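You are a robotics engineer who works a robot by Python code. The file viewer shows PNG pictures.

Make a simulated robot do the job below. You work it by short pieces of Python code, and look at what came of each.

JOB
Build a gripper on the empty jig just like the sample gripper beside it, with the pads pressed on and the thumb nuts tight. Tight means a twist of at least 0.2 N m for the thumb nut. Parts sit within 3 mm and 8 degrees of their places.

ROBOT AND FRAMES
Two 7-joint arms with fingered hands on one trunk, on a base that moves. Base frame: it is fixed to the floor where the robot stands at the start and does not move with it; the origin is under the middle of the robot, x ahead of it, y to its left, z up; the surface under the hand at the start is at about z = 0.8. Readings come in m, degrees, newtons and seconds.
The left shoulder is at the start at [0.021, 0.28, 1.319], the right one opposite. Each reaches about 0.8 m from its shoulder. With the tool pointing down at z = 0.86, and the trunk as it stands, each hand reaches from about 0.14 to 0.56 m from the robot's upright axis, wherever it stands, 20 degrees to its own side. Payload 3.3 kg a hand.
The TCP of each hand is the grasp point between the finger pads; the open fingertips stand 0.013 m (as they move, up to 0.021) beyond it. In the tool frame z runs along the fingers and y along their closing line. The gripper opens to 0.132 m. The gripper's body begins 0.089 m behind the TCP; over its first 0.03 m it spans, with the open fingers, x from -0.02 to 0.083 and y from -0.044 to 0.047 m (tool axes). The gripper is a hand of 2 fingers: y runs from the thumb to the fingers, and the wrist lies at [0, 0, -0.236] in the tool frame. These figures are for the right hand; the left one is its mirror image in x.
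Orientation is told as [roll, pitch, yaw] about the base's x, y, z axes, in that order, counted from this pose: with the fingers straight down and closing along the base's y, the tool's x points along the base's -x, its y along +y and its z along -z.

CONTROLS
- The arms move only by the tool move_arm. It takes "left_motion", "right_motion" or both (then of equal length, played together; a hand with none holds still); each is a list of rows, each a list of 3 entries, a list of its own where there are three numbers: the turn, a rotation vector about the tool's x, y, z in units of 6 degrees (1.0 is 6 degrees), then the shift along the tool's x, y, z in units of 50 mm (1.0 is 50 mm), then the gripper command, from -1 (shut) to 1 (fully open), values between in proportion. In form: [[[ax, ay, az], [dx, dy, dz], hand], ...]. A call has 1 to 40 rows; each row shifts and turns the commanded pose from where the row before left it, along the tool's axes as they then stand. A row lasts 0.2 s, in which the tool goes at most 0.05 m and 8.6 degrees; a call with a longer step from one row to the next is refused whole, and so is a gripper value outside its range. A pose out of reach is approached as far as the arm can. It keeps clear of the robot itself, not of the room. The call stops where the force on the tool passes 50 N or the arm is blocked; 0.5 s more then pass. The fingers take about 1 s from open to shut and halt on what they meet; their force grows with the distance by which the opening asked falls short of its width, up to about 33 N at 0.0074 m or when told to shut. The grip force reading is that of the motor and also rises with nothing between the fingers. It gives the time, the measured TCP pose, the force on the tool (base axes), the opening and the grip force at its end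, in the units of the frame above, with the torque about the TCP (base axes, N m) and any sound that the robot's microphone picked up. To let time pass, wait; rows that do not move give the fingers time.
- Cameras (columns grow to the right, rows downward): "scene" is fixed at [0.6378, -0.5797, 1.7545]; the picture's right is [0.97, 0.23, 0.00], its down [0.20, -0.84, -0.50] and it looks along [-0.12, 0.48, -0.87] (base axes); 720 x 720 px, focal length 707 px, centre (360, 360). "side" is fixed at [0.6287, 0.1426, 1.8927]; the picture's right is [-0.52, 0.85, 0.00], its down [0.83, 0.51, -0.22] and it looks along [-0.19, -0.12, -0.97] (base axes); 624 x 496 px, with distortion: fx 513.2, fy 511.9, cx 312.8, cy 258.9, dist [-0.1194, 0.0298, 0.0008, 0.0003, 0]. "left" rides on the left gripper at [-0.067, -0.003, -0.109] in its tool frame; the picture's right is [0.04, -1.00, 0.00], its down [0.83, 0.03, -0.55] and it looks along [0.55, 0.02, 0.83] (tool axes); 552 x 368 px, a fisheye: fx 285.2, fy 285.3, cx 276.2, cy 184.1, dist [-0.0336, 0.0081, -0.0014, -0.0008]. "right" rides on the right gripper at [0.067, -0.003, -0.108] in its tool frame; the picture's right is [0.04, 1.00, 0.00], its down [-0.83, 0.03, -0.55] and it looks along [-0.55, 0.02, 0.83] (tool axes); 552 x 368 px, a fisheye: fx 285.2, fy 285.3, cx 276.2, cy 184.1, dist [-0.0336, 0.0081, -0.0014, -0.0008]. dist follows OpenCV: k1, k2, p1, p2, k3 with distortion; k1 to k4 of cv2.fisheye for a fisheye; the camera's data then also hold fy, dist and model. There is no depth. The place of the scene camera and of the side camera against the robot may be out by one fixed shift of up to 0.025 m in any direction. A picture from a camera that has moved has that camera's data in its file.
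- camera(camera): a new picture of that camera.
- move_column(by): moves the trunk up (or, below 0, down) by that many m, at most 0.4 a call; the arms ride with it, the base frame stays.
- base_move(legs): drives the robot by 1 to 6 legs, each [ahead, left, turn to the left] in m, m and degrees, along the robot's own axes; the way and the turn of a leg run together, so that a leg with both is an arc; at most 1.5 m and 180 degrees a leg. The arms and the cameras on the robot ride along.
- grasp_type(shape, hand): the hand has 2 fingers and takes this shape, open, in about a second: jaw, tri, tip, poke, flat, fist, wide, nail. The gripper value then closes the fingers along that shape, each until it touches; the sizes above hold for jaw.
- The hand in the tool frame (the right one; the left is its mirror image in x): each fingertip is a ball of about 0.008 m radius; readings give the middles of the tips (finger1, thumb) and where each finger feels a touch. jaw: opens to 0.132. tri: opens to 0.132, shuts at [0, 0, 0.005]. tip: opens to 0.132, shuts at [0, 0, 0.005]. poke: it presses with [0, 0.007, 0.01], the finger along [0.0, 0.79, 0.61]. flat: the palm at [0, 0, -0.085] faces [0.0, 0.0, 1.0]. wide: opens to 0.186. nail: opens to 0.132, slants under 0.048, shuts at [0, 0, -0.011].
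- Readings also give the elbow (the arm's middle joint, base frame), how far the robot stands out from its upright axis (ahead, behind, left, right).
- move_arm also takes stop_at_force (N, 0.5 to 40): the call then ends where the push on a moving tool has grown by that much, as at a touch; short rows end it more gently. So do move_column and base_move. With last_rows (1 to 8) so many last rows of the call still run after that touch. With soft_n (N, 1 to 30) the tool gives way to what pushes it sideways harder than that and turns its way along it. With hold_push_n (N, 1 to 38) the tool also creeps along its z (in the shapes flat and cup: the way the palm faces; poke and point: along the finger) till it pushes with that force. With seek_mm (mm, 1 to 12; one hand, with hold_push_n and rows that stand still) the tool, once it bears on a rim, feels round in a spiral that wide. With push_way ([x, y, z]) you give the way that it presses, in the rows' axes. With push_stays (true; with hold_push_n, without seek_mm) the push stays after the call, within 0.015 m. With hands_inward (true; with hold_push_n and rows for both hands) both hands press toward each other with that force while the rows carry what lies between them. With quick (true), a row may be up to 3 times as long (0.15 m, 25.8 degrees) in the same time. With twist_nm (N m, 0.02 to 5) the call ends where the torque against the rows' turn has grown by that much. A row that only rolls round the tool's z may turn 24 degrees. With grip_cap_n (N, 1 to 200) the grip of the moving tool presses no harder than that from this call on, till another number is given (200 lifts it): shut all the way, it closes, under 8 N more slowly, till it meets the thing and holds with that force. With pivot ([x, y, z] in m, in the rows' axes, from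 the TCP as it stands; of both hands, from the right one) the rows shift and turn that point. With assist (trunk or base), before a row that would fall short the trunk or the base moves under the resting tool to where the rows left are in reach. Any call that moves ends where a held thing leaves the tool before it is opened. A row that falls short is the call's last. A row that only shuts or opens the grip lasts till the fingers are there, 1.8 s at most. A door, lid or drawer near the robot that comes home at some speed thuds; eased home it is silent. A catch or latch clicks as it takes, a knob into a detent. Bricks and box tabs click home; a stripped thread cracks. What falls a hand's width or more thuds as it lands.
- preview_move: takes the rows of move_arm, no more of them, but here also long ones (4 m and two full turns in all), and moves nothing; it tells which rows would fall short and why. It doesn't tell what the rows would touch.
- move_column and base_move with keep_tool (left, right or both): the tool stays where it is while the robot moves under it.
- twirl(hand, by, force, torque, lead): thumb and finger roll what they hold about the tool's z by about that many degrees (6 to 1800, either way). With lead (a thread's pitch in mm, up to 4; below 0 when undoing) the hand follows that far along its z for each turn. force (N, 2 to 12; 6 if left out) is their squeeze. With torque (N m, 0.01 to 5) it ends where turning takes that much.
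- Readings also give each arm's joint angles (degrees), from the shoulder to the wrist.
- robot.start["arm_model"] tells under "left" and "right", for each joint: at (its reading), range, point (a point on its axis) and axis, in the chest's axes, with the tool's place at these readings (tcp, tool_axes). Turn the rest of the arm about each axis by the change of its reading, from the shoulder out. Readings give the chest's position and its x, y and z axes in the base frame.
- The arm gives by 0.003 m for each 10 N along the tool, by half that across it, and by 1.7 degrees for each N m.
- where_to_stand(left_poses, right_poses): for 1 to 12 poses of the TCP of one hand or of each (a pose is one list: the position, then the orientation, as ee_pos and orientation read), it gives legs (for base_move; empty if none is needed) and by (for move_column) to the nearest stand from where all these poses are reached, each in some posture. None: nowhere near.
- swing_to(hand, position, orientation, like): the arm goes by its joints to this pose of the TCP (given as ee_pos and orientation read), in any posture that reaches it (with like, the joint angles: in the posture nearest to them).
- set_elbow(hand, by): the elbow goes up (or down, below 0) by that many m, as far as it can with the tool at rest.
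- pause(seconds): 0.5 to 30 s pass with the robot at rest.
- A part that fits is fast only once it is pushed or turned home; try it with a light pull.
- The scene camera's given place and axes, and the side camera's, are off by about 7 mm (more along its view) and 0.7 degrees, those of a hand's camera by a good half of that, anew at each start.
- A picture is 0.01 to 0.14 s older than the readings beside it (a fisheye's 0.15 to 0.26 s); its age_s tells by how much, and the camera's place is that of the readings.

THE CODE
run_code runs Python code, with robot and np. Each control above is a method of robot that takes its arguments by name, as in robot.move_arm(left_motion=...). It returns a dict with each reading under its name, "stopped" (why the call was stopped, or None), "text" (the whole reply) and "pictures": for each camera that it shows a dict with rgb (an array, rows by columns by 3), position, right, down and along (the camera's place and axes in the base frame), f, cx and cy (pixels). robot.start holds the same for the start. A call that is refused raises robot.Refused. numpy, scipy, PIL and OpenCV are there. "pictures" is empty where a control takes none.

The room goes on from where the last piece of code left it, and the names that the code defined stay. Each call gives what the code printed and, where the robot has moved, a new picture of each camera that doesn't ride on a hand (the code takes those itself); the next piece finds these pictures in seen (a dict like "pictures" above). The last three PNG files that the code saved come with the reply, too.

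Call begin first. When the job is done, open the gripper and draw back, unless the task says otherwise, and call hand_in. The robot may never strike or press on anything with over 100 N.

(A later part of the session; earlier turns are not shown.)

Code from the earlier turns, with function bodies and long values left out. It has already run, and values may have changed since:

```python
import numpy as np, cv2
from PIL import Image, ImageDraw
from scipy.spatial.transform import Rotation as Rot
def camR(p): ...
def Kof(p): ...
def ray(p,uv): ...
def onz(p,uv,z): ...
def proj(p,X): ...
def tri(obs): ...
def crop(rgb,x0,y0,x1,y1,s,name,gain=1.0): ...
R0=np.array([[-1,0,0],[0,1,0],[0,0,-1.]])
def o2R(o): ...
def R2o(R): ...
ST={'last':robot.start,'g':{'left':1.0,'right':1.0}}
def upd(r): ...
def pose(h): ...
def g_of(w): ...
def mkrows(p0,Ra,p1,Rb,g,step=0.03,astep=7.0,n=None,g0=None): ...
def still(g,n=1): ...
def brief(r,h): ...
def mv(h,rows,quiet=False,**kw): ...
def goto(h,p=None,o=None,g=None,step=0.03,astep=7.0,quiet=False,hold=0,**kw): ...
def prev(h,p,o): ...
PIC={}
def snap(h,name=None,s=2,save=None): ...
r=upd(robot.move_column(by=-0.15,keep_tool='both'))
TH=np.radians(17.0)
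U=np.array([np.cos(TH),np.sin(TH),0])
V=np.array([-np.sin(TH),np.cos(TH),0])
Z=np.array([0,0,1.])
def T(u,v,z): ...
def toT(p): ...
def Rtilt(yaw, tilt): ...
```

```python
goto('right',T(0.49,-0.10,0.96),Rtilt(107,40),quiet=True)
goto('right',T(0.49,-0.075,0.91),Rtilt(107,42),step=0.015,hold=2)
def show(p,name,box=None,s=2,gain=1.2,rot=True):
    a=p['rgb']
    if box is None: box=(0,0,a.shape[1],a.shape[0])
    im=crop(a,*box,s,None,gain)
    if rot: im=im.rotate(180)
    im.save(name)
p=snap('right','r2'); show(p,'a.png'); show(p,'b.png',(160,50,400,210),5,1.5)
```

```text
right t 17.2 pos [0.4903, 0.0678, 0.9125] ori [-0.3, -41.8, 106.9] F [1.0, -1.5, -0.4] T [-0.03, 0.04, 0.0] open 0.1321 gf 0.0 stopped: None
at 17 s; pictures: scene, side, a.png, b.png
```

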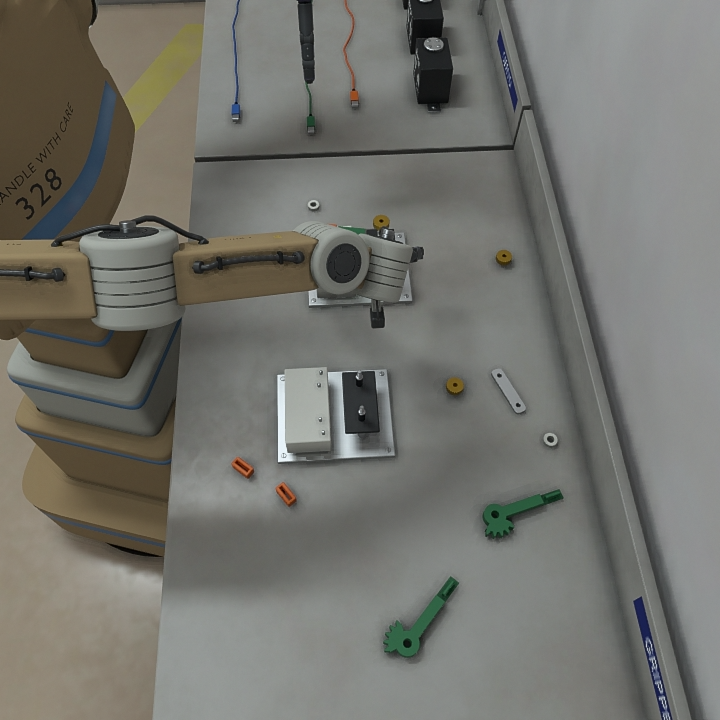

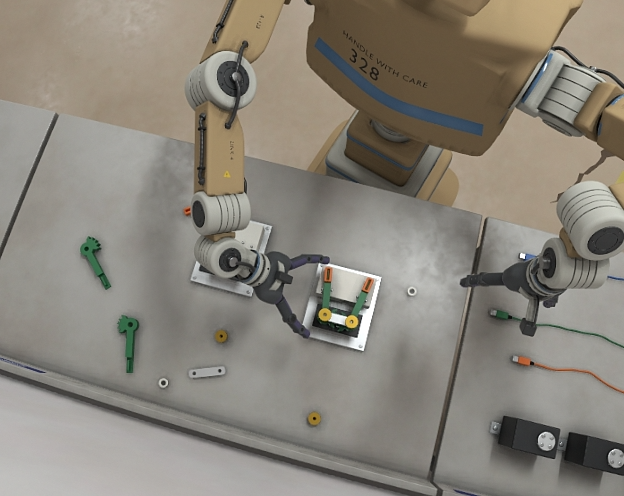

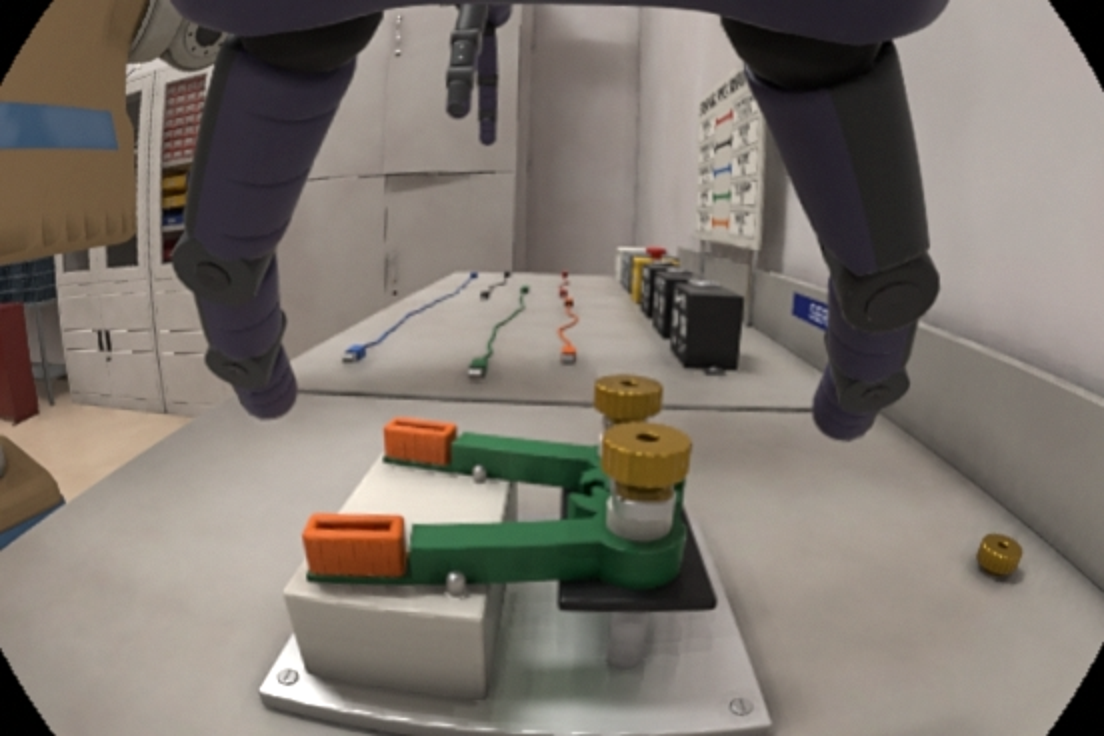

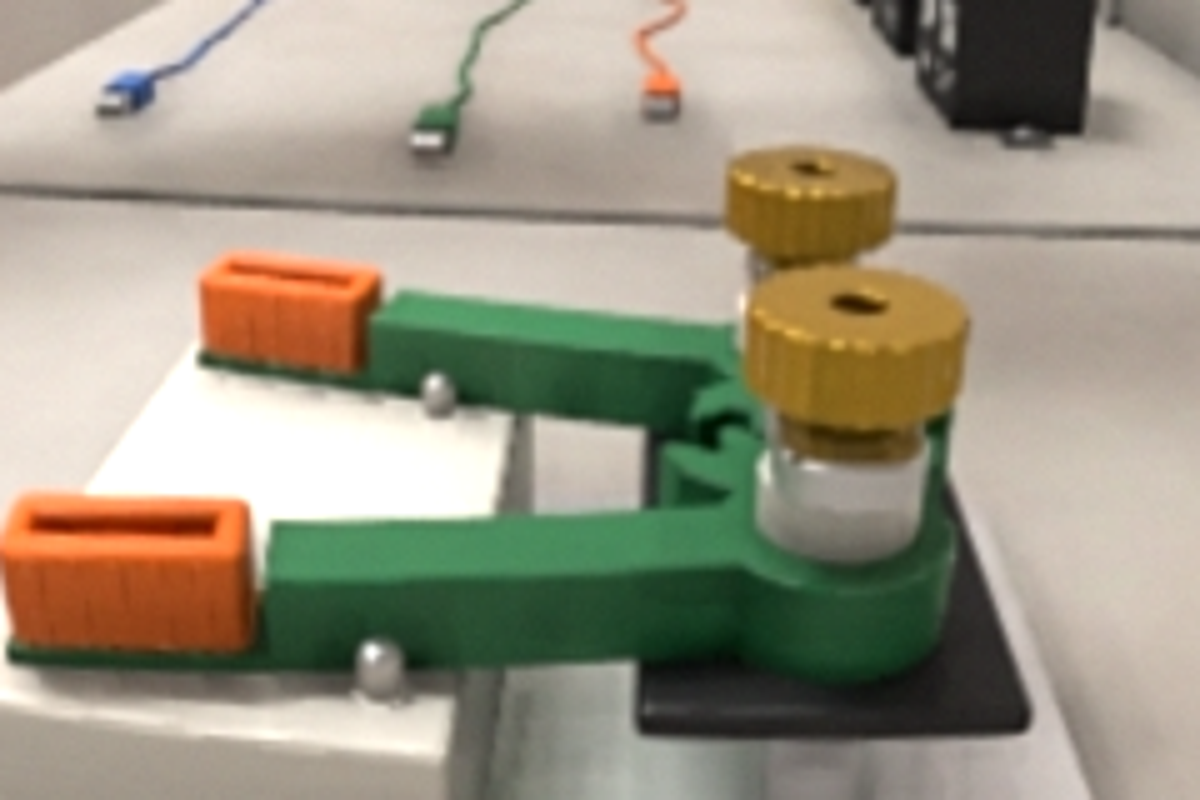

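```python
goto('right',T(0.49,-0.12,0.95),Rtilt(107,42),quiet=True)
goto('right',T(0.44,-0.33,0.95),Rtilt(107,42),quiet=True)
goto('right',T(0.44,-0.33,0.885),Rtilt(107,42),step=0.015,hold=3)
p=snap('right','j1'); show(p,'a.png'); show(p,'b.png',(160,80,400,240),5,1.5)
print(ST['last']['text'])
```

```text
right t 22.6 pos [0.5152, -0.1858, 0.8822] ori [-0.2, -42.0, 107.2] F [0.6, 0.0, 0.6] T [-0.01, -0.03, 0.04] open 0.1321 gf 0.1 stopped: None
time: 22.6
left_ee_pos: [0.3267, 0.3592, 1.0282]
left_orientation: [0.0, 0.0, 17.2]
left_ft_force: [0.0, 0.8, 0.0]
left_mean force: [0.01, 0.14, -0.08]
left_wrist_torque: [0.0, -0.01, -0.04]
left_opening: 0.1318
left_finger_force: 0.1
left_shape: jaw
left_fingertips: [[0.0004, 0.0739, 0.0041], [-0.0003, -0.0752, 0.0048]]
left_joint angles: [151.4, 48.4, -131.8, 118.8, -79.3, 34.5, -103.3]
left_elbow: [0.1495, 0.4845, 1.339]
right_ee_pos: [0.5152, -0.1858, 0.8822]
right_orientation: [-0.2, -42.0, 107.2]
right_ft_force: [0.6, 0.0, 0.6]
right_mean force: [0.13, -0.1, -0.05]
right_wrist_torque: [-0.01, -0.03, 0.04]
right_opening: 0.1321
right_finger_force: 0.1
right_shape: jaw
right_fingertips: [[0.0002, 0.0736, 0.0047], [0.0003, -0.0737, 0.005]]
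right_joint angles: [96.6, 18.0, -140.5, 41.0, -11.4, 74.6, -34.5]
right_elbow: [0.3096, -0.3508, 1.1691]
right joints allow a turn about the tool's z of: [230.0, -150.0]
trunk travel left (down, up): [-0.45, 0.311]
robot x, y, heading: [0.0025, 0.0017, -0.1]
stands out: [0.612, 0.28, 0.558, 0.421]
chest position: [0.0123, 0.0017, 1.1677]
chest axes: [[0.9993, 0.0, -0.0374], [0.0, 1.0, -0.0005], [0.0374, 0.0005, 0.9993]]
at 23 s; pictures: scene, side, a.png, b.png
```

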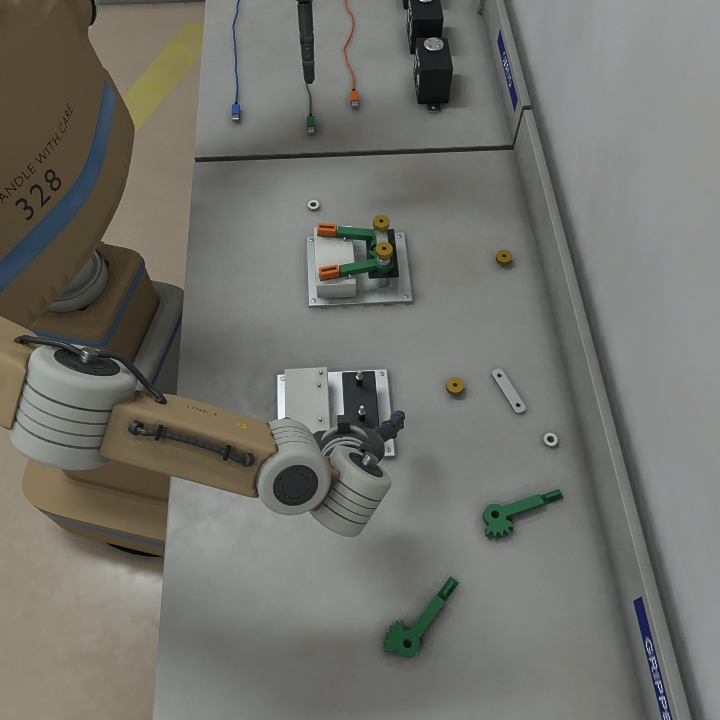

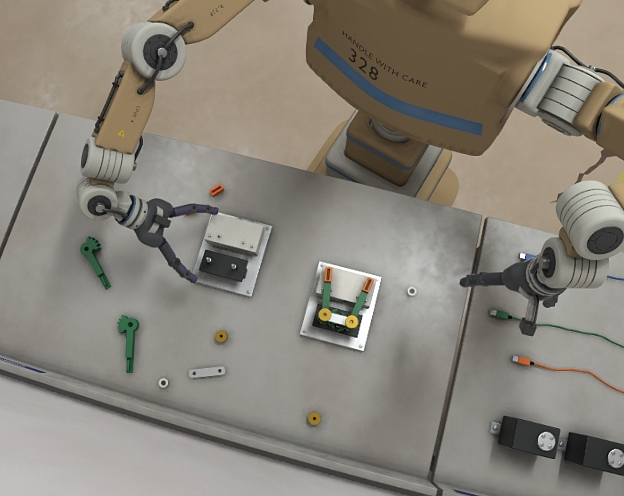

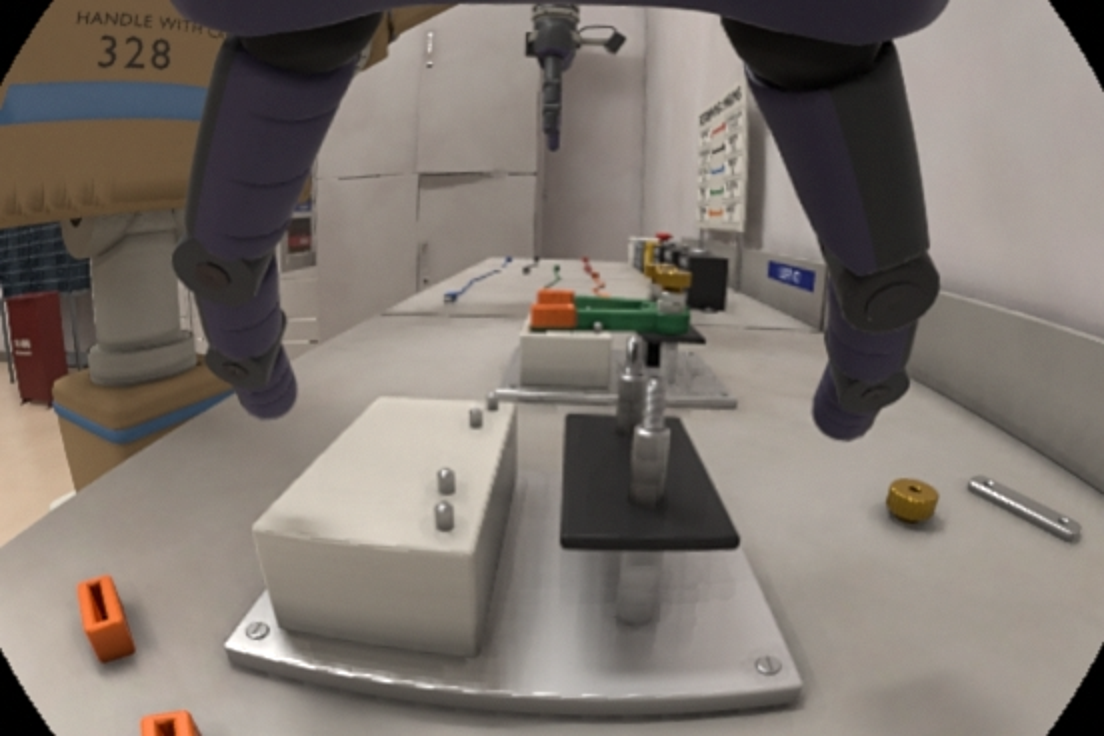

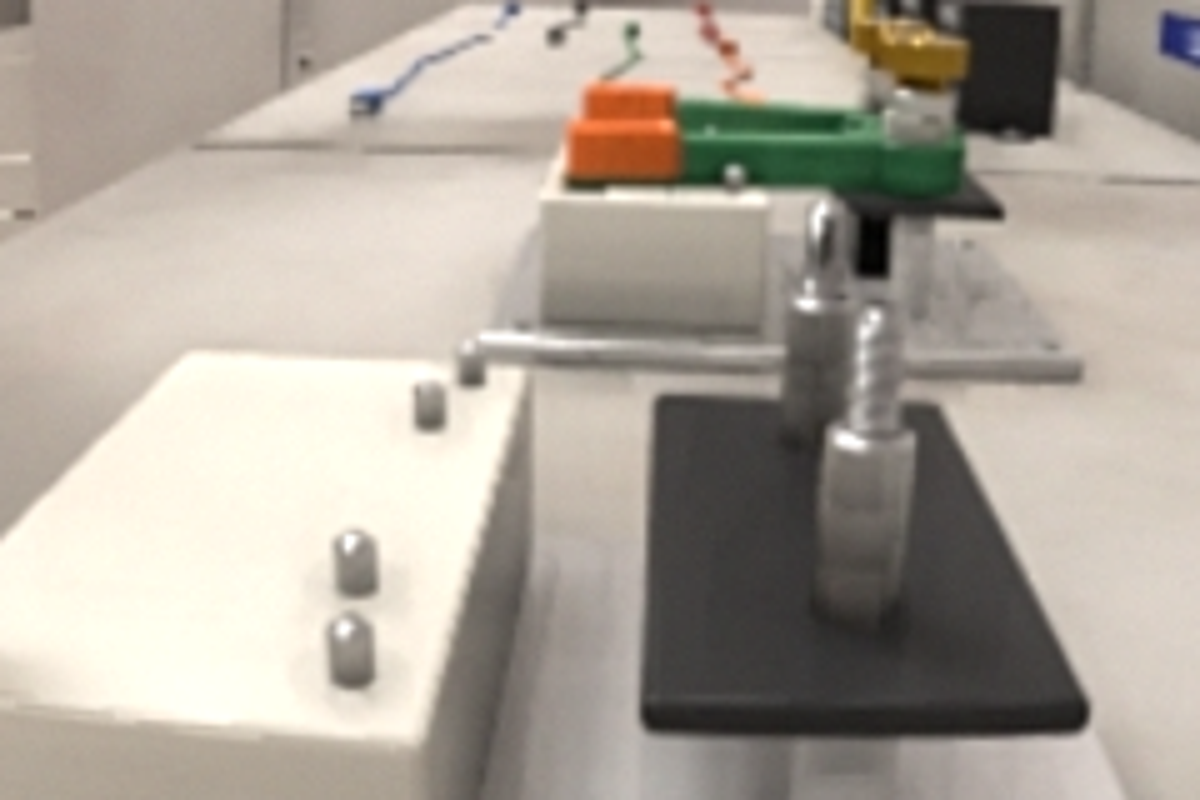

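```python
def rd(r,h): return r[h+'_ee_pos']+r[h+'_orientation']
A=[]
for i in range(4):
    r=upd(robot.pause(seconds=0.5)); A.append(rd(r,'right')+rd(r,'left'))
print(np.array(A))
A=[]
for i in range(4):
    r=mv('left',still(1.0),quiet=True); A.append(rd(r,'right')+rd(r,'left'))
print(np.array(A))
A=[]
for i in range(10):
    r=mv('left',[[[0,0,0],[0,0,0.04*(-1)**i],1.0]],quiet=True); A.append(rd(r,'right')+rd(r,'left')+[r['time']])
A=np.array(A);print(A); print(A.mean(0),A.std(0))
```

```text
[[  0.5155  -0.1859   0.8826  -0.2    -42.     107.2      0.3267   0.3592   1.0282   0.       0.      17.2   ]
 [  0.5155  -0.1858   0.8826  -0.2    -42.     107.2      0.3267   0.3592   1.0282   0.       0.      17.2   ]
 [  0.5155  -0.1859   0.8826  -0.2    -42.     107.2      0.3267   0.3592   1.0282   0.       0.      17.2   ]
 [  0.5155  -0.1859   0.8826  -0.2    -42.     107.2      0.3267   0.3592   1.0282   0.       0.      17.2   ]]
[[  0.5155  -0.1859   0.8826  -0.2    -42.     107.2      0.3267   0.3592   1.0282   0.       0.      17.2   ]
 [  0.5155  -0.1859   0.8826  -0.2    -42.     107.2      0.3267   0.3592   1.0282   0.       0.      17.2   ]
 [  0.5155  -0.1859   0.8826  -0.3    -41.8    107.1      0.3267   0.3592   1.0282   0.       0.      17.2   ]
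 [  0.5155  -0.1859   0.8826  -0.3    -41.8    107.1      0.3267   0.3592   1.0282   0.       0.      17.2   ]]
[[  0.5155  -0.1859   0.8826  -0.3    -41.8    107.1      0.3252   0.3599   1.0276   0.       0.      17.2     26.3   ]
 [  0.5155  -0.1859   0.8826  -0.2    -42.     107.2      0.3275   0.3591   1.0288   0.       0.      17.2     26.8   ]
 [  0.5155  -0.1859   0.8826  -0.2    -42.     107.2      0.3239   0.3589   1.0268   0.       0.      17.2     27.3   ]
 [  0.5155  -0.1859   0.8826  -0.3    -42.     107.2      0.3254   0.3601   1.029    0.       0.      17.2     27.8   ]
 [  0.5155  -0.1859   0.8826  -0.3    -41.9    107.2      0.3259   0.3599   1.0271   0.       0.      17.2     28.3   ]
 [  0.5154  -0.1859   0.8826  -0.2    -42.     107.2      0.3263   0.3588   1.0288   0.       0.      17.2     28.8   ]
 [  0.5155  -0.1858   0.8826  -0.2    -41.9    107.2      0.3257   0.3596   1.0273   0.       0.      17.2     29.4   ]
 [  0.5154  -0.1859   0.8826  -0.2    -41.9    107.2      0.3259   0.3588   1.0289   0.       0.      17.2     30.    ]
 [  0.5155  -0.1858   0.8826  -0.2    -41.9    107.2      0.326    0.3589   1.0276   0.       0.      17.2     30.7   ]
 [  0.5155  -0.1859   0.8826  -0.2    -41.9    107.2      0.3268   0.3594   1.0281   0.       0.      17.2     31.3   ]]
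[  0.5155  -0.1859   0.8826  -0.23   -41.93   107.19     0.3259   0.3593   1.028    0.       0.      17.2     28.67  ] [0.     0.     0.     0.0458 0.064  0.03   0.0009 0.0005 0.0008 0.     0.     0.     1.5887]
at 31 s; pictures: scene, side
```

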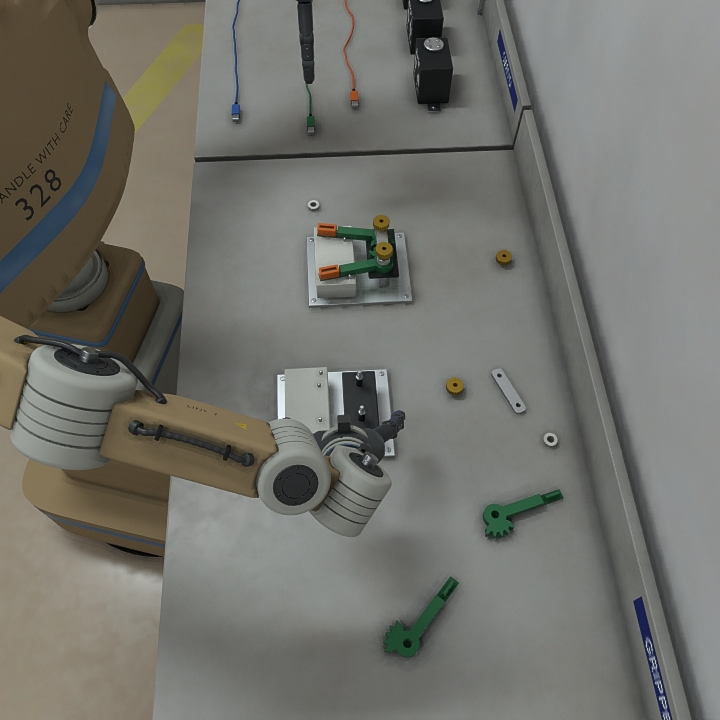

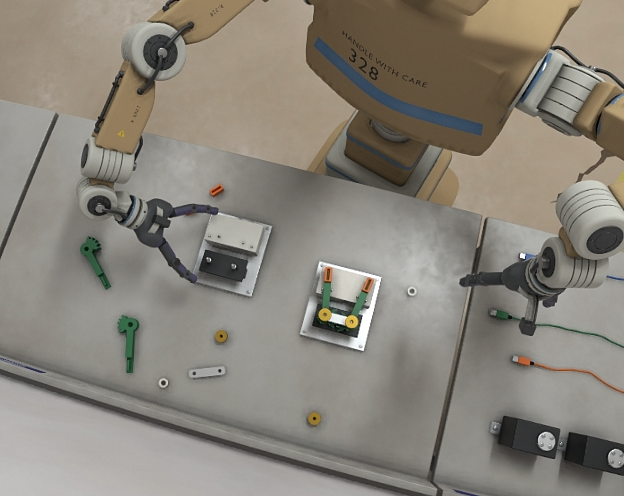

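```python
snap('right','j1')
goto('right',T(0.44,-0.33,0.95),Rtilt(107,42),quiet=True)
C=T(0.44,-0.285,0.84)
views=[(107,0,0.925),(77,15,0.92),(47,0,0.93),(17,15,0.92),(17,-15,0.93),(-13,0,0.93),(-43,10,0.93),(-73,0,0.93)]
for i,(yw,tl,z) in enumerate(views):
    R=Rtilt(yw,tl); d=R@np.array([-0.55,0,0.83]); 
    pos=C-d*((z-0.84)/-d[2])*0.6; pos[2]=z
    t=prev('right',pos,R)
    if 'every row' not in t: print(i,t); continue
    goto('right',pos,R,hold=4)
    snap('right','c%d'%i)
ims=[PIC[k]['rgb'] for k in PIC if k[0]=='c']
while len(ims)%2: ims.append(np.zeros_like(ims[0]))
Image.fromarray(np.vstack([np.hstack(ims[i:i+2]) for i in range(0,len(ims),2)])).save('a.png')
```

```text
right t 34.9 pos [0.5122, -0.1758, 0.9249] ori [-0.2, -0.1, 107.3] F [-0.1, -0.4, -0.2] T [0.01, -0.02, 0.01] open 0.1321 gf 0.0 stopped: None
right t 36.8 pos [0.4918, -0.1998, 0.9195] ori [0.3, -15.1, 76.7] F [0.1, 0.4, 0.6] T [-0.02, -0.01, 0.03] open 0.1321 gf 0.0 stopped: None
right t 38.7 pos [0.4804, -0.1667, 0.9293] ori [0.0, 0.0, 47.1] F [0.0, 0.4, 0.0] T [0.01, 0.0, -0.01] open 0.1321 gf 0.1 stopped: None
right t 40.6 pos [0.4511, -0.1609, 0.9203] ori [0.1, -15.0, 16.8] F [0.7, -0.5, -0.3] T [0.0, 0.02, -0.02] open 0.1321 gf 0.1 stopped: None
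4 right hand would fall short: row 4 (row 4: joint 3 at its end (1 is at the shoulder); short by 0.007 m and 6.0 degrees; another posture of the arm reaches the last pose; with assist the robot looks for a place from which the rows are in reach)
right fingertips at the last pose, as now bent (base frame): [[0.465, -0.079, 0.926], [0.508, -0.22, 0.926]]
right t 42.5 pos [0.4712, -0.1353, 0.9303] ori [-0.3, -0.3, -12.9] F [-0.5, 0.6, -0.2] T [0.0, -0.01, 0.0] open 0.1321 gf 0.0 stopped: None
right t 44.4 pos [0.466, -0.1086, 0.9306] ori [0.0, -9.7, -42.9] F [0.3, 0.2, -0.8] T [0.02, -0.02, 0.02] open 0.1321 gf 0.1 stopped: None
right t 47.1 pos [0.4935, -0.1109, 0.9307] ori [0.0, 0.1, -73.2] F [-0.4, 0.0, 0.8] T [-0.01, 0.04, 0.0] open 0.1321 gf 0.2 stopped: None
at 47 s; pictures: scene, side, a.png
```

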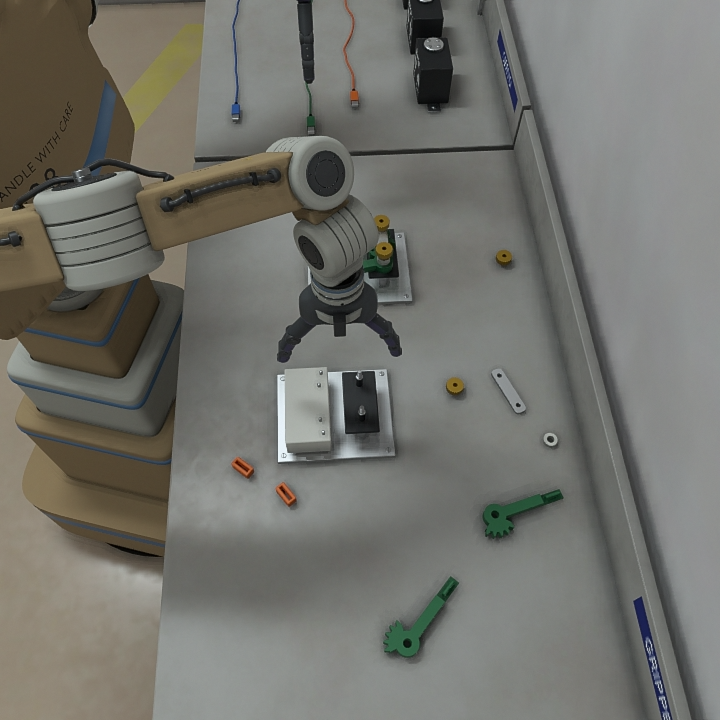

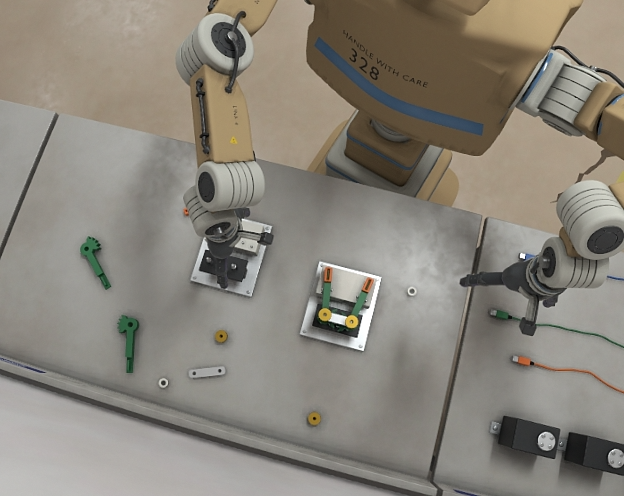

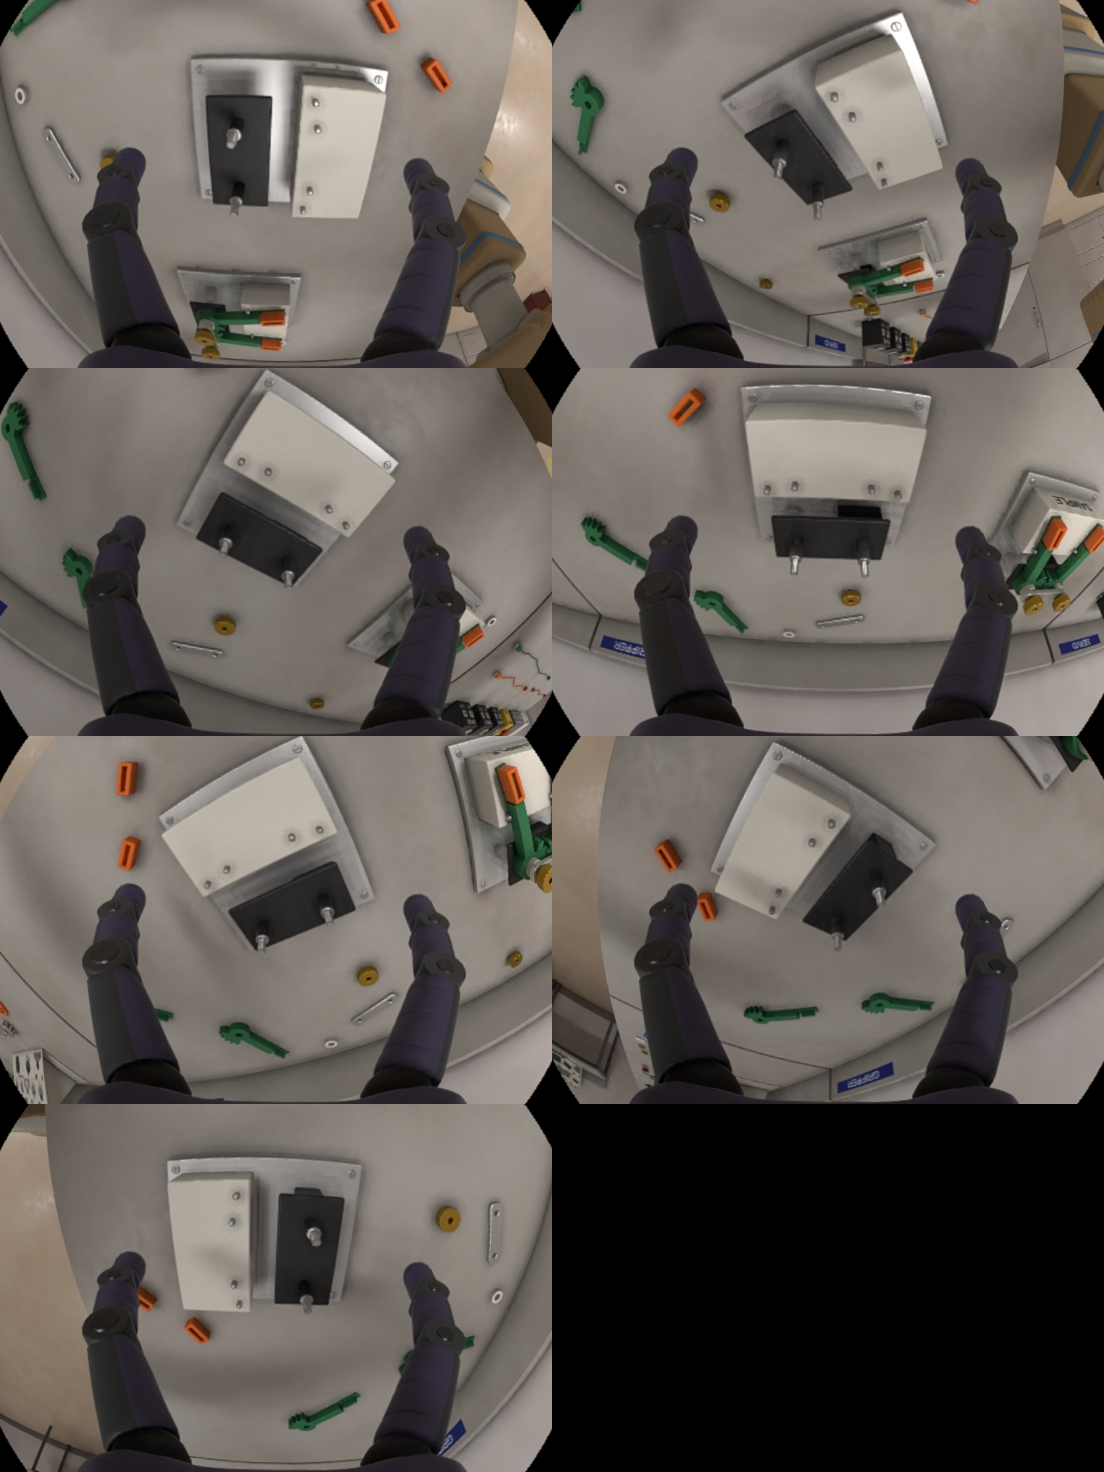

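```python
from scipy.optimize import least_squares
OBS={
'c0':dict(sFR=(200,69),sNR=(378,79.5),sFL=(208,192),p1=(316,102),p2=(318,128),p3=(310,191),p4=(303,209)),
'c1':dict(sFR=(181,105),sNR=(344,27),sNL=(387,144),p1=(284,97),p2=(301,116),p3=(328,165),p4=(331,181)),
'c2':dict(sNR=(270,15),sNL=(387,97),sFR=(187,156),p1=(241,94),p2=(268,104),p3=(329,141),p4=(346,157)),
'c3':dict(sNR=(201,30),sNL=(367,37),p1=(215,121),p2=(243,118),p3=(319,121),p4=(345,127)),
'c5':dict(sNL=(297,13),sFL=(364,159),sNR=(168,86),p1=(208,149),p2=(226,134),p3=(292,101),p4=(320,94)),
'c6':dict(sNL=(225,19),sFL=(372,110),p4=(279,88),p3=(260,106),p2=(226,156),p1=(219,174)),
'c7':dict(sNL=(176,65),sFL=(352,69),sFR=(333,190),p4=(236,92),p3=(232,117),p2=(234,180),p1=(239,200)),
'r1':dict(sNR=(208,4.5),sNL=(361,12),sFR=(213,164.5),sFL=(341,168.5),p1=(215,81),p2=(243.5,76.5),p3=(321.5,79.5),p4=(349,87)),
'j1':dict(sNR=(552-257/2,368-630/2),sFR=(552-767/2,368-665/2),p1=(552-444/2,368-514/2),p2=(552-446/2,368-480/2),p3=(552-476/2,368-417/2),p4=(552-492/2,368-401/2)),
}
for k,p in PIC.items():
    if p['hand']=='right': print(k,p['R'].T@(p['position']-p['tcp']), Rot.from_matrix(p['R'].T@camR(p)).as_rotvec(degrees=True))
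# tiles around the clicks
def tiles(items,name,half=12,s=6,cols=8,gain=1.3):
    n=len(items); W=2*half*s; im=Image.new('RGB',(cols*W,((n+cols-1)//cols)*W))
    for i,(p,uv,lab) in enumerate(items):
        M=np.array([[1/s,0,uv[0]-(W/2-0.5)/s],[0,1/s,uv[1]-(W/2-0.5)/s]])
        a=cv2.warpAffine(p['rgb'],M,(W,W),flags=cv2.INTER_CUBIC|cv2.WARP_INVERSE_MAP)
        t=Image.fromarray(np.clip(a*gain,0,255).astype(np.uint8)); d=ImageDraw.Draw(t); c=W/2-0.5
        d.line([c-4,c,c+4,c],fill=(255,0,0)); d.line([c,c-4,c,c+4],fill=(255,0,0)); d.text((2,2),lab,fill=(0,255,255))
        im.paste(t,((i%cols)*W,(i//cols)*W))
    im.save(name)
tiles([(PIC[k],np.array(uv)-0.5,k+n) for k in OBS for n,uv in OBS[k].items()],'a.png')
```

```text
r1 [ 0.0679 -0.0037 -0.1085] [-26.5648 -25.306   85.0334]
r2 [ 0.0677 -0.0009 -0.1083] [-26.6114 -25.559   84.8725]
j1 [ 0.0663 -0.0012 -0.1092] [-26.7289 -25.6371  84.877 ]
c0 [ 0.0659 -0.0023 -0.1077] [-26.6584 -25.5839  85.1123]
c1 [ 0.0652 -0.0015 -0.1077] [-26.5045 -25.4846  85.1518]
c2 [ 0.0678 -0.0018 -0.1076] [-26.8063 -25.6509  85.0202]
c3 [ 0.0675 -0.0014 -0.1074] [-26.6441 -25.8198  84.9033]
c5 [ 0.0674 -0.0055 -0.1078] [-26.7787 -25.6578  84.9707]
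c6 [ 0.0675 -0.0043 -0.1098] [-26.9196 -25.6885  84.9268]
c7 [ 0.067  -0.0049 -0.1073] [-26.68   -25.6415  84.9109]
at 47 s; pictures: a.png
```

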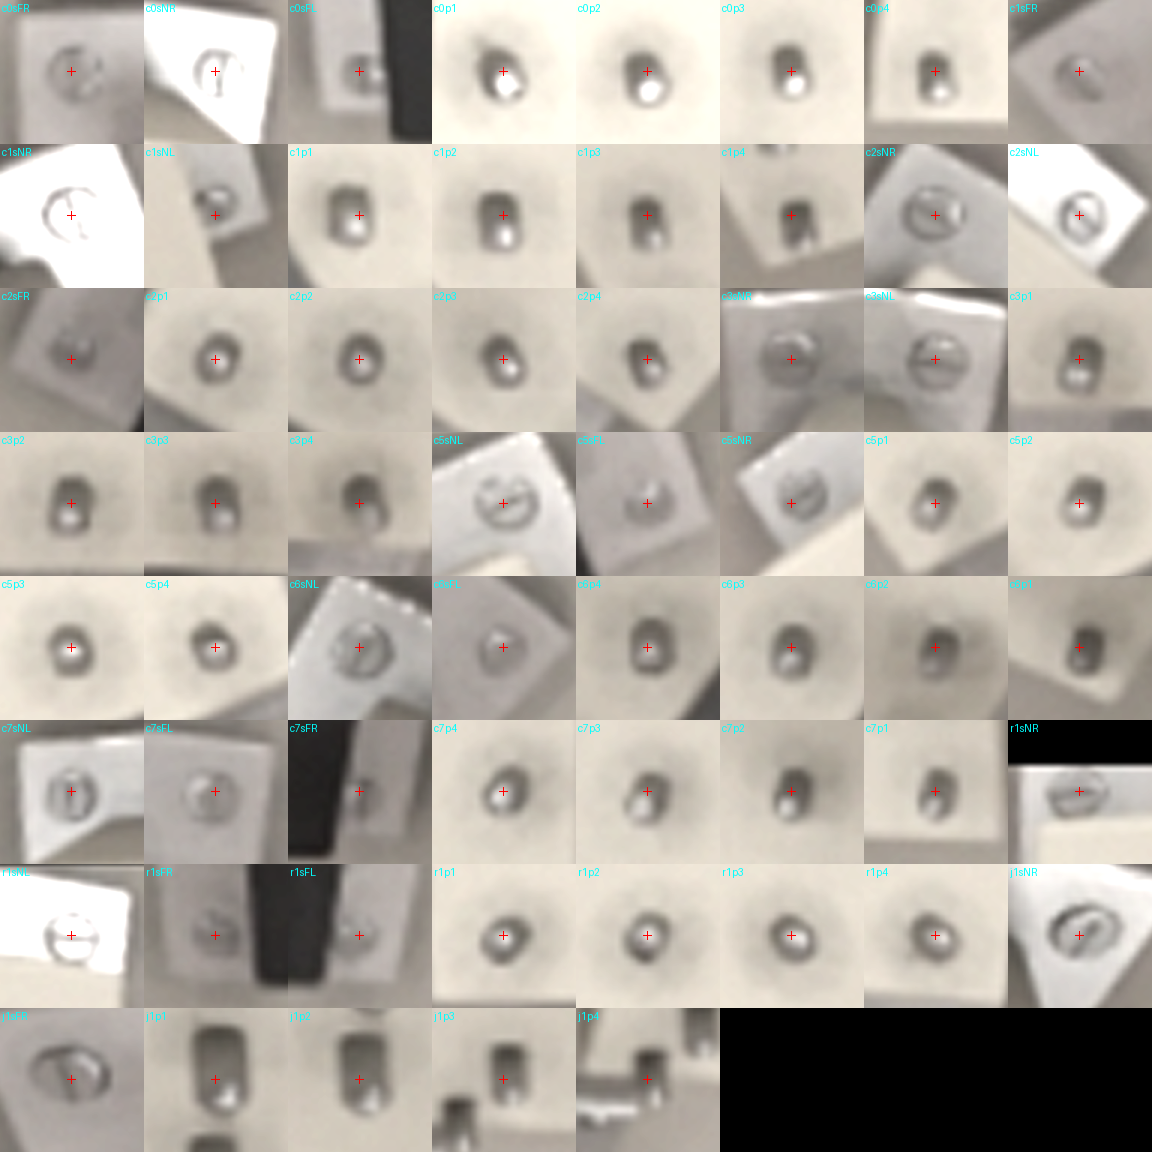

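```python
names=['sNR','sNL','sFR','sFL','p1','p2','p3','p4']
def corr(p,he,dp=None):
    q=dict(p); Rc=camR(p); Rn=Rc@Rot.from_rotvec(he[3:]).as_matrix(); pos=np.array(p['position'])+Rc@he[:3]
    if dp is not None:
        pos=pos+dp[:3]; Rn=Rot.from_rotvec(dp[3:]).as_matrix()@Rn
    q['position']=pos; q['right'],q['down'],q['along']=Rn.T; return q
Rtc=Rot.from_matrix([PIC[k]['R'].T@camR(PIC[k]) for k in OBS]).mean().as_matrix(); ttc=np.array([0.067,-0.003,-0.108])
def viaTCP(p):
    q=dict(p); q['position']=p['tcp']+p['R']@ttc; q['right'],q['down'],q['along']=(p['R']@Rtc).T; return q
X0=np.array([tri([(PIC[k],np.array(OBS[k][n])-0.5) for k in OBS if n in OBS[k]])[0] for n in names])
for mode in ('cam','tcp'):
    def res(x):
        he=x[:6]; X=x[6:].reshape(-1,3); out=[]
        for k in OBS:
            q=corr(PIC[k] if mode=='cam' else viaTCP(PIC[k]),he)
            out+=[(proj(q,X[[names.index(n) for n in OBS[k]]])-(np.array(list(OBS[k].values()))-0.5)).ravel()]
        return np.concatenate(out)
    s=least_squares(res,np.r_[np.zeros(6),X0.ravel()],x_scale=1e-3)
    print(mode,'rms',np.sqrt(np.mean(s.fun**2)),'he',s.x[:3]*1000,np.degrees(s.x[3:6])); print(toT(s.x[6:].reshape(-1,3)))
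    if mode=='cam': HE=s.x[:6]; XJ=s.x[6:].reshape(-1,3)
```

```text
cam rms 1.1722769398961157 he [-2.2126  2.506  -5.0103] [-0.0532  0.8996 -0.8203]
[[ 0.3532 -0.3441  0.8093]
 [ 0.351  -0.2217  0.811 ]
 [ 0.5016 -0.3414  0.8095]
 [ 0.4998 -0.2189  0.8099]
 [ 0.4105 -0.3288  0.8497]
 [ 0.4068 -0.309   0.8495]
 [ 0.4059 -0.255   0.8495]
 [ 0.4092 -0.2353  0.8498]]
tcp rms 1.0134125558390712 he [ -0.5168   3.1894 -12.7281] [-0.0713  0.376  -0.6874]
[[ 0.3508 -0.3464  0.8061]
 [ 0.3491 -0.2186  0.8072]
 [ 0.5054 -0.3448  0.8067]
 [ 0.5037 -0.2166  0.8072]
 [ 0.4105 -0.3308  0.848 ]
 [ 0.4068 -0.3101  0.8477]
 [ 0.4063 -0.2536  0.8478]
 [ 0.4098 -0.2331  0.8481]]
at 47 s; pictures: none, as the robot has not moved
```

```python
p=PIC['c7']
tt=np.array([[0.0002,0.0736,0.0047],[0.0003,-0.0737,0.005]])
def toolcam(p,he):
    q=dict(p); q['position']=ttc.copy(); q['right'],q['down'],q['along']=Rtc.T; return corr(q,he)
q=toolcam(p,np.zeros(6)); uv=proj(q,tt); print(uv, proj(toolcam(p,HE),tt))
tiles([(PIC[k],uv[i],k) for k in ('r1','c2','c5') for i in (0,1)],'a.png',half=28,s=7,cols=2,gain=1.6)
```

```text
[[419.9021 175.9695]
 [130.5587 165.6789]] [[414.746  173.3501]
 [134.6815 159.0338]]
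at 47 s; pictures: a.png
```

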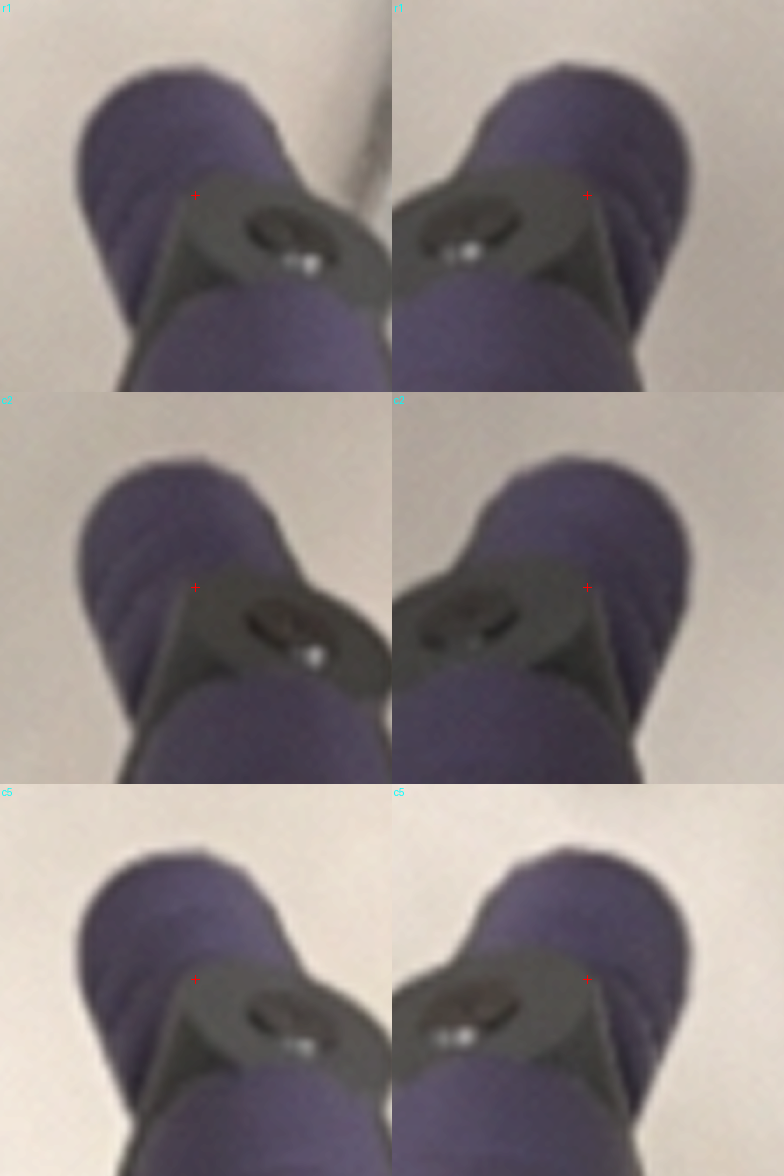

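```python
TIPUV=np.array([[417.7,172.5],[130.6,161.9]])
keys=list(OBS)
def fit(mode,sp=0.0008,sa=0.15):
    def res(x):
        he=x[:6]; X=x[6:30].reshape(-1,3); D=x[30:].reshape(-1,6); out=[]
        for k,d in zip(keys,D):
            q=corr(PIC[k] if mode=='cam' else viaTCP(PIC[k]),he,d)
            out+=[(proj(q,X[[names.index(n) for n in OBS[k]]])-(np.array(list(OBS[k].values()))-0.5)).ravel()/0.4]
        out+=[(proj(toolcam(PIC['c0'],he),tt)-TIPUV).ravel()/0.7,he[:3]/0.003,np.degrees(he[3:])/0.4,D[:,:3].ravel()/sp,np.degrees(D[:,3:]).ravel()/sa]
        return np.concatenate(out)
    s=least_squares(res,np.r_[np.zeros(6),XJ.ravel(),np.zeros(6*len(keys))],x_scale=1e-3)
    n=sum(2*len(OBS[k]) for k in keys)
    print(mode,'cost',s.cost,'px rms',0.4*np.sqrt(np.mean(s.fun[:n]**2)),'tips',s.fun[n:n+4]*0.7,'he',s.x[:3]*1000,np.degrees(s.x[3:6])); print(toT(s.x[6:30].reshape(-1,3)))
    D=s.x[30:].reshape(-1,6); print(np.c_[D[:,:3]*1000,np.degrees(D[:,3:])].round(2)); return s
s1=fit('cam'); s2=fit('tcp')
print(np.array([(PIC[k]['position']-viaTCP(PIC[k])['position'])*1000 for k in keys]).round(2))
```

```text
cam cost 77.02995116408998 px rms 0.3976964711335289 tips [ 0.1321  0.2281  0.0572 -0.1561] he [-0.454   2.4464 -1.069 ] [ 0.2449  0.3712 -0.1216]
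[[ 0.3534 -0.3419  0.8095]
 [ 0.3531 -0.2209  0.8105]
 [ 0.4993 -0.3416  0.8092]
 [ 0.4998 -0.2202  0.8081]
 [ 0.4101 -0.3276  0.8488]
 [ 0.4068 -0.3081  0.8485]
 [ 0.4067 -0.2547  0.8484]
 [ 0.4103 -0.2354  0.8486]]
[[-0.87  0.07  0.56  0.02  0.09  0.06]
 [ 0.75  0.54  0.68  0.08 -0.14  0.23]
 [ 0.43 -0.5   0.51 -0.02  0.04 -0.09]
 [ 0.32 -0.03  1.16 -0.01 -0.09 -0.06]
 [-0.41  0.12 -0.71  0.33  0.08 -0.12]
 [-0.62 -0.24 -1.42 -0.03  0.15  0.05]
 [ 0.52  0.47  0.77 -0.07 -0.    0.06]
 [ 0.34 -0.33 -0.57 -0.08 -0.1  -0.1 ]
 [-0.46 -0.09 -0.98 -0.12 -0.07 -0.07]]
tcp cost 75.76179057325052 px rms 0.402324764406915 tips [ 0.2087  0.2265  0.2881 -0.3157] he [-0.7073  2.4759 -1.1461] [ 0.2386  0.4254 -0.1489]
[[ 0.3545 -0.3424  0.8079]
 [ 0.354  -0.2205  0.8091]
 [ 0.5013 -0.342   0.8078]
 [ 0.5017 -0.2199  0.8067]
 [ 0.4115 -0.328   0.8475]
 [ 0.4081 -0.3083  0.8473]
 [ 0.408  -0.2546  0.8472]
 [ 0.4116 -0.2351  0.8475]]
[[-0.35  0.46  0.24  0.03  0.05 -0.02]
 [ 0.87  1.34  0.35  0.09 -0.14  0.14]
 [ 0.18 -0.19  0.33  0.02  0.06 -0.1 ]
 [ 0.49  0.76  0.58  0.04 -0.1   0.01]
 [-0.31 -1.08 -0.82  0.21  0.05 -0.16]
 [-0.64  0.02 -0.15 -0.07  0.07  0.07]
 [ 0.15  0.68  0.25 -0.03  0.07  0.08]
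 [-0.   -0.7  -0.28 -0.13  0.02 -0.09]
 [-0.39 -1.29 -0.51 -0.08 -0.11  0.01]]
[[-0.98  0.87 -0.29]
 [-1.02  2.15  0.2 ]
 [-1.39  0.22 -0.4 ]
 [-0.81  1.44 -0.67]
 [-0.9  -2.31 -0.16]
 [-1.45 -0.45  1.73]
 [-1.82 -0.59 -0.72]
 [-0.71 -0.94  0.53]
 [-1.68 -0.83  1.35]]
at 47 s; pictures: none, as the robot has not moved
```

```python
HE=(s1.x[:6]+s2.x[:6])/2
def cam(p):
    a=corr(p,HE); b=corr(viaTCP(p),HE); q=dict(a); q['position']=(a['position']+b['position'])/2
    Rm=Rot.from_matrix([camR(a),camR(b)]).mean().as_matrix(); q['right'],q['down'],q['along']=Rm.T; return q
def applyd(q,d): return corr(q,np.zeros(6),d)
def res(x):
    X=x[:24].reshape(-1,3); D=x[24:].reshape(-1,6); out=[]
    for k,d in zip(keys,D):
        out+=[(proj(applyd(cam(PIC[k]),d),X[[names.index(n) for n in OBS[k]]])-(np.array(list(OBS[k].values()))-0.5)).ravel()/0.4]
    return np.concatenate(out+[D[:,:3].ravel()/0.0006,np.degrees(D[:,3:]).ravel()/0.12])
s=least_squares(res,np.r_[XJ.ravel(),np.zeros(6*len(keys))],x_scale=1e-3)
XJ=s.x[:24].reshape(-1,3); CAM={k:applyd(cam(PIC[k]),d) for k,d in zip(keys,s.x[24:].reshape(-1,6))}
print(toT(XJ))
def rect(q,c,ax,ay,w,h,res=0.00015,grid=0.01,gain=1.3,lab=None,raw=False):
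    # picture of the plane through c; columns along ax, rows along ay
    nx,ny=int(w/res),int(h/res); xs=(np.arange(nx)-(nx-1)/2)*res; ys=(np.arange(ny)-(ny-1)/2)*res
    P=np.array(c)+xs[None,:,None]*np.array(ax)+ys[:,None,None]*np.array(ay)
    uv=proj(q,P.reshape(-1,3)).reshape(ny,nx,2).astype(np.float32)
    a=cv2.remap(q['rgb'],uv[...,0],uv[...,1],cv2.INTER_CUBIC)
    if raw: return a,xs,ys
    im=Image.fromarray(np.clip(a*gain,0,255).astype(np.uint8)); d=ImageDraw.Draw(im)
    if grid:
        for i in range(-int(w/2/grid),int(w/2/grid)+1):
            for j in range(-int(h/2/grid),int(h/2/grid)+1):
                x=(nx-1)/2+i*grid/res; y=(ny-1)/2+j*grid/res; L=6 if i==0 and j==0 else 2
                d.line([x-L,y,x+L,y],fill=(255,0,0)); d.line([x,y-L,x,y+L],fill=(255,0,0))
    if lab: d.text((3,3),lab,fill=(0,0,255))
    return im
def mont(ims,cols,name):
    w=max(i.width for i in ims); h=max(i.height for i in ims); M=Image.new('RGB',(w*cols,h*((len(ims)+cols-1)//cols)))
    for i,t in enumerate(ims): M.paste(t,((i%cols)*w,(i//cols)*h))
    M.save(name)
mont([rect(CAM[k],T(0.43,-0.2815,0.845),-V,-U,0.14,0.15,0.00025,lab=k) for k in ('r1','c0','c7','c3')],2,'a.png')
mont([rect(CAM['j1'],T(0.47,-0.3095,0.86),U,-Z,0.06,0.06,0.0001),rect(CAM['c3'],T(0.47,-0.3095,0.86),-V,-Z,0.06,0.06,0.0001),rect(CAM['j1'],T(0.47,-0.2535,0.86),U,-Z,0.06,0.06,0.0001),rect(CAM['c3'],T(0.47,-0.2535,0.86),-V,-Z,0.06,0.06,0.0001)],2,'b.png')
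```

```text
[[ 0.354  -0.3422  0.8088]
 [ 0.3535 -0.2207  0.8098]
 [ 0.5003 -0.3418  0.8085]
 [ 0.5007 -0.2201  0.8075]
 [ 0.4108 -0.3278  0.8482]
 [ 0.4075 -0.3082  0.8479]
 [ 0.4074 -0.2547  0.8478]
 [ 0.4109 -0.2353  0.848 ]]
at 47 s; pictures: a.png, b.png
```

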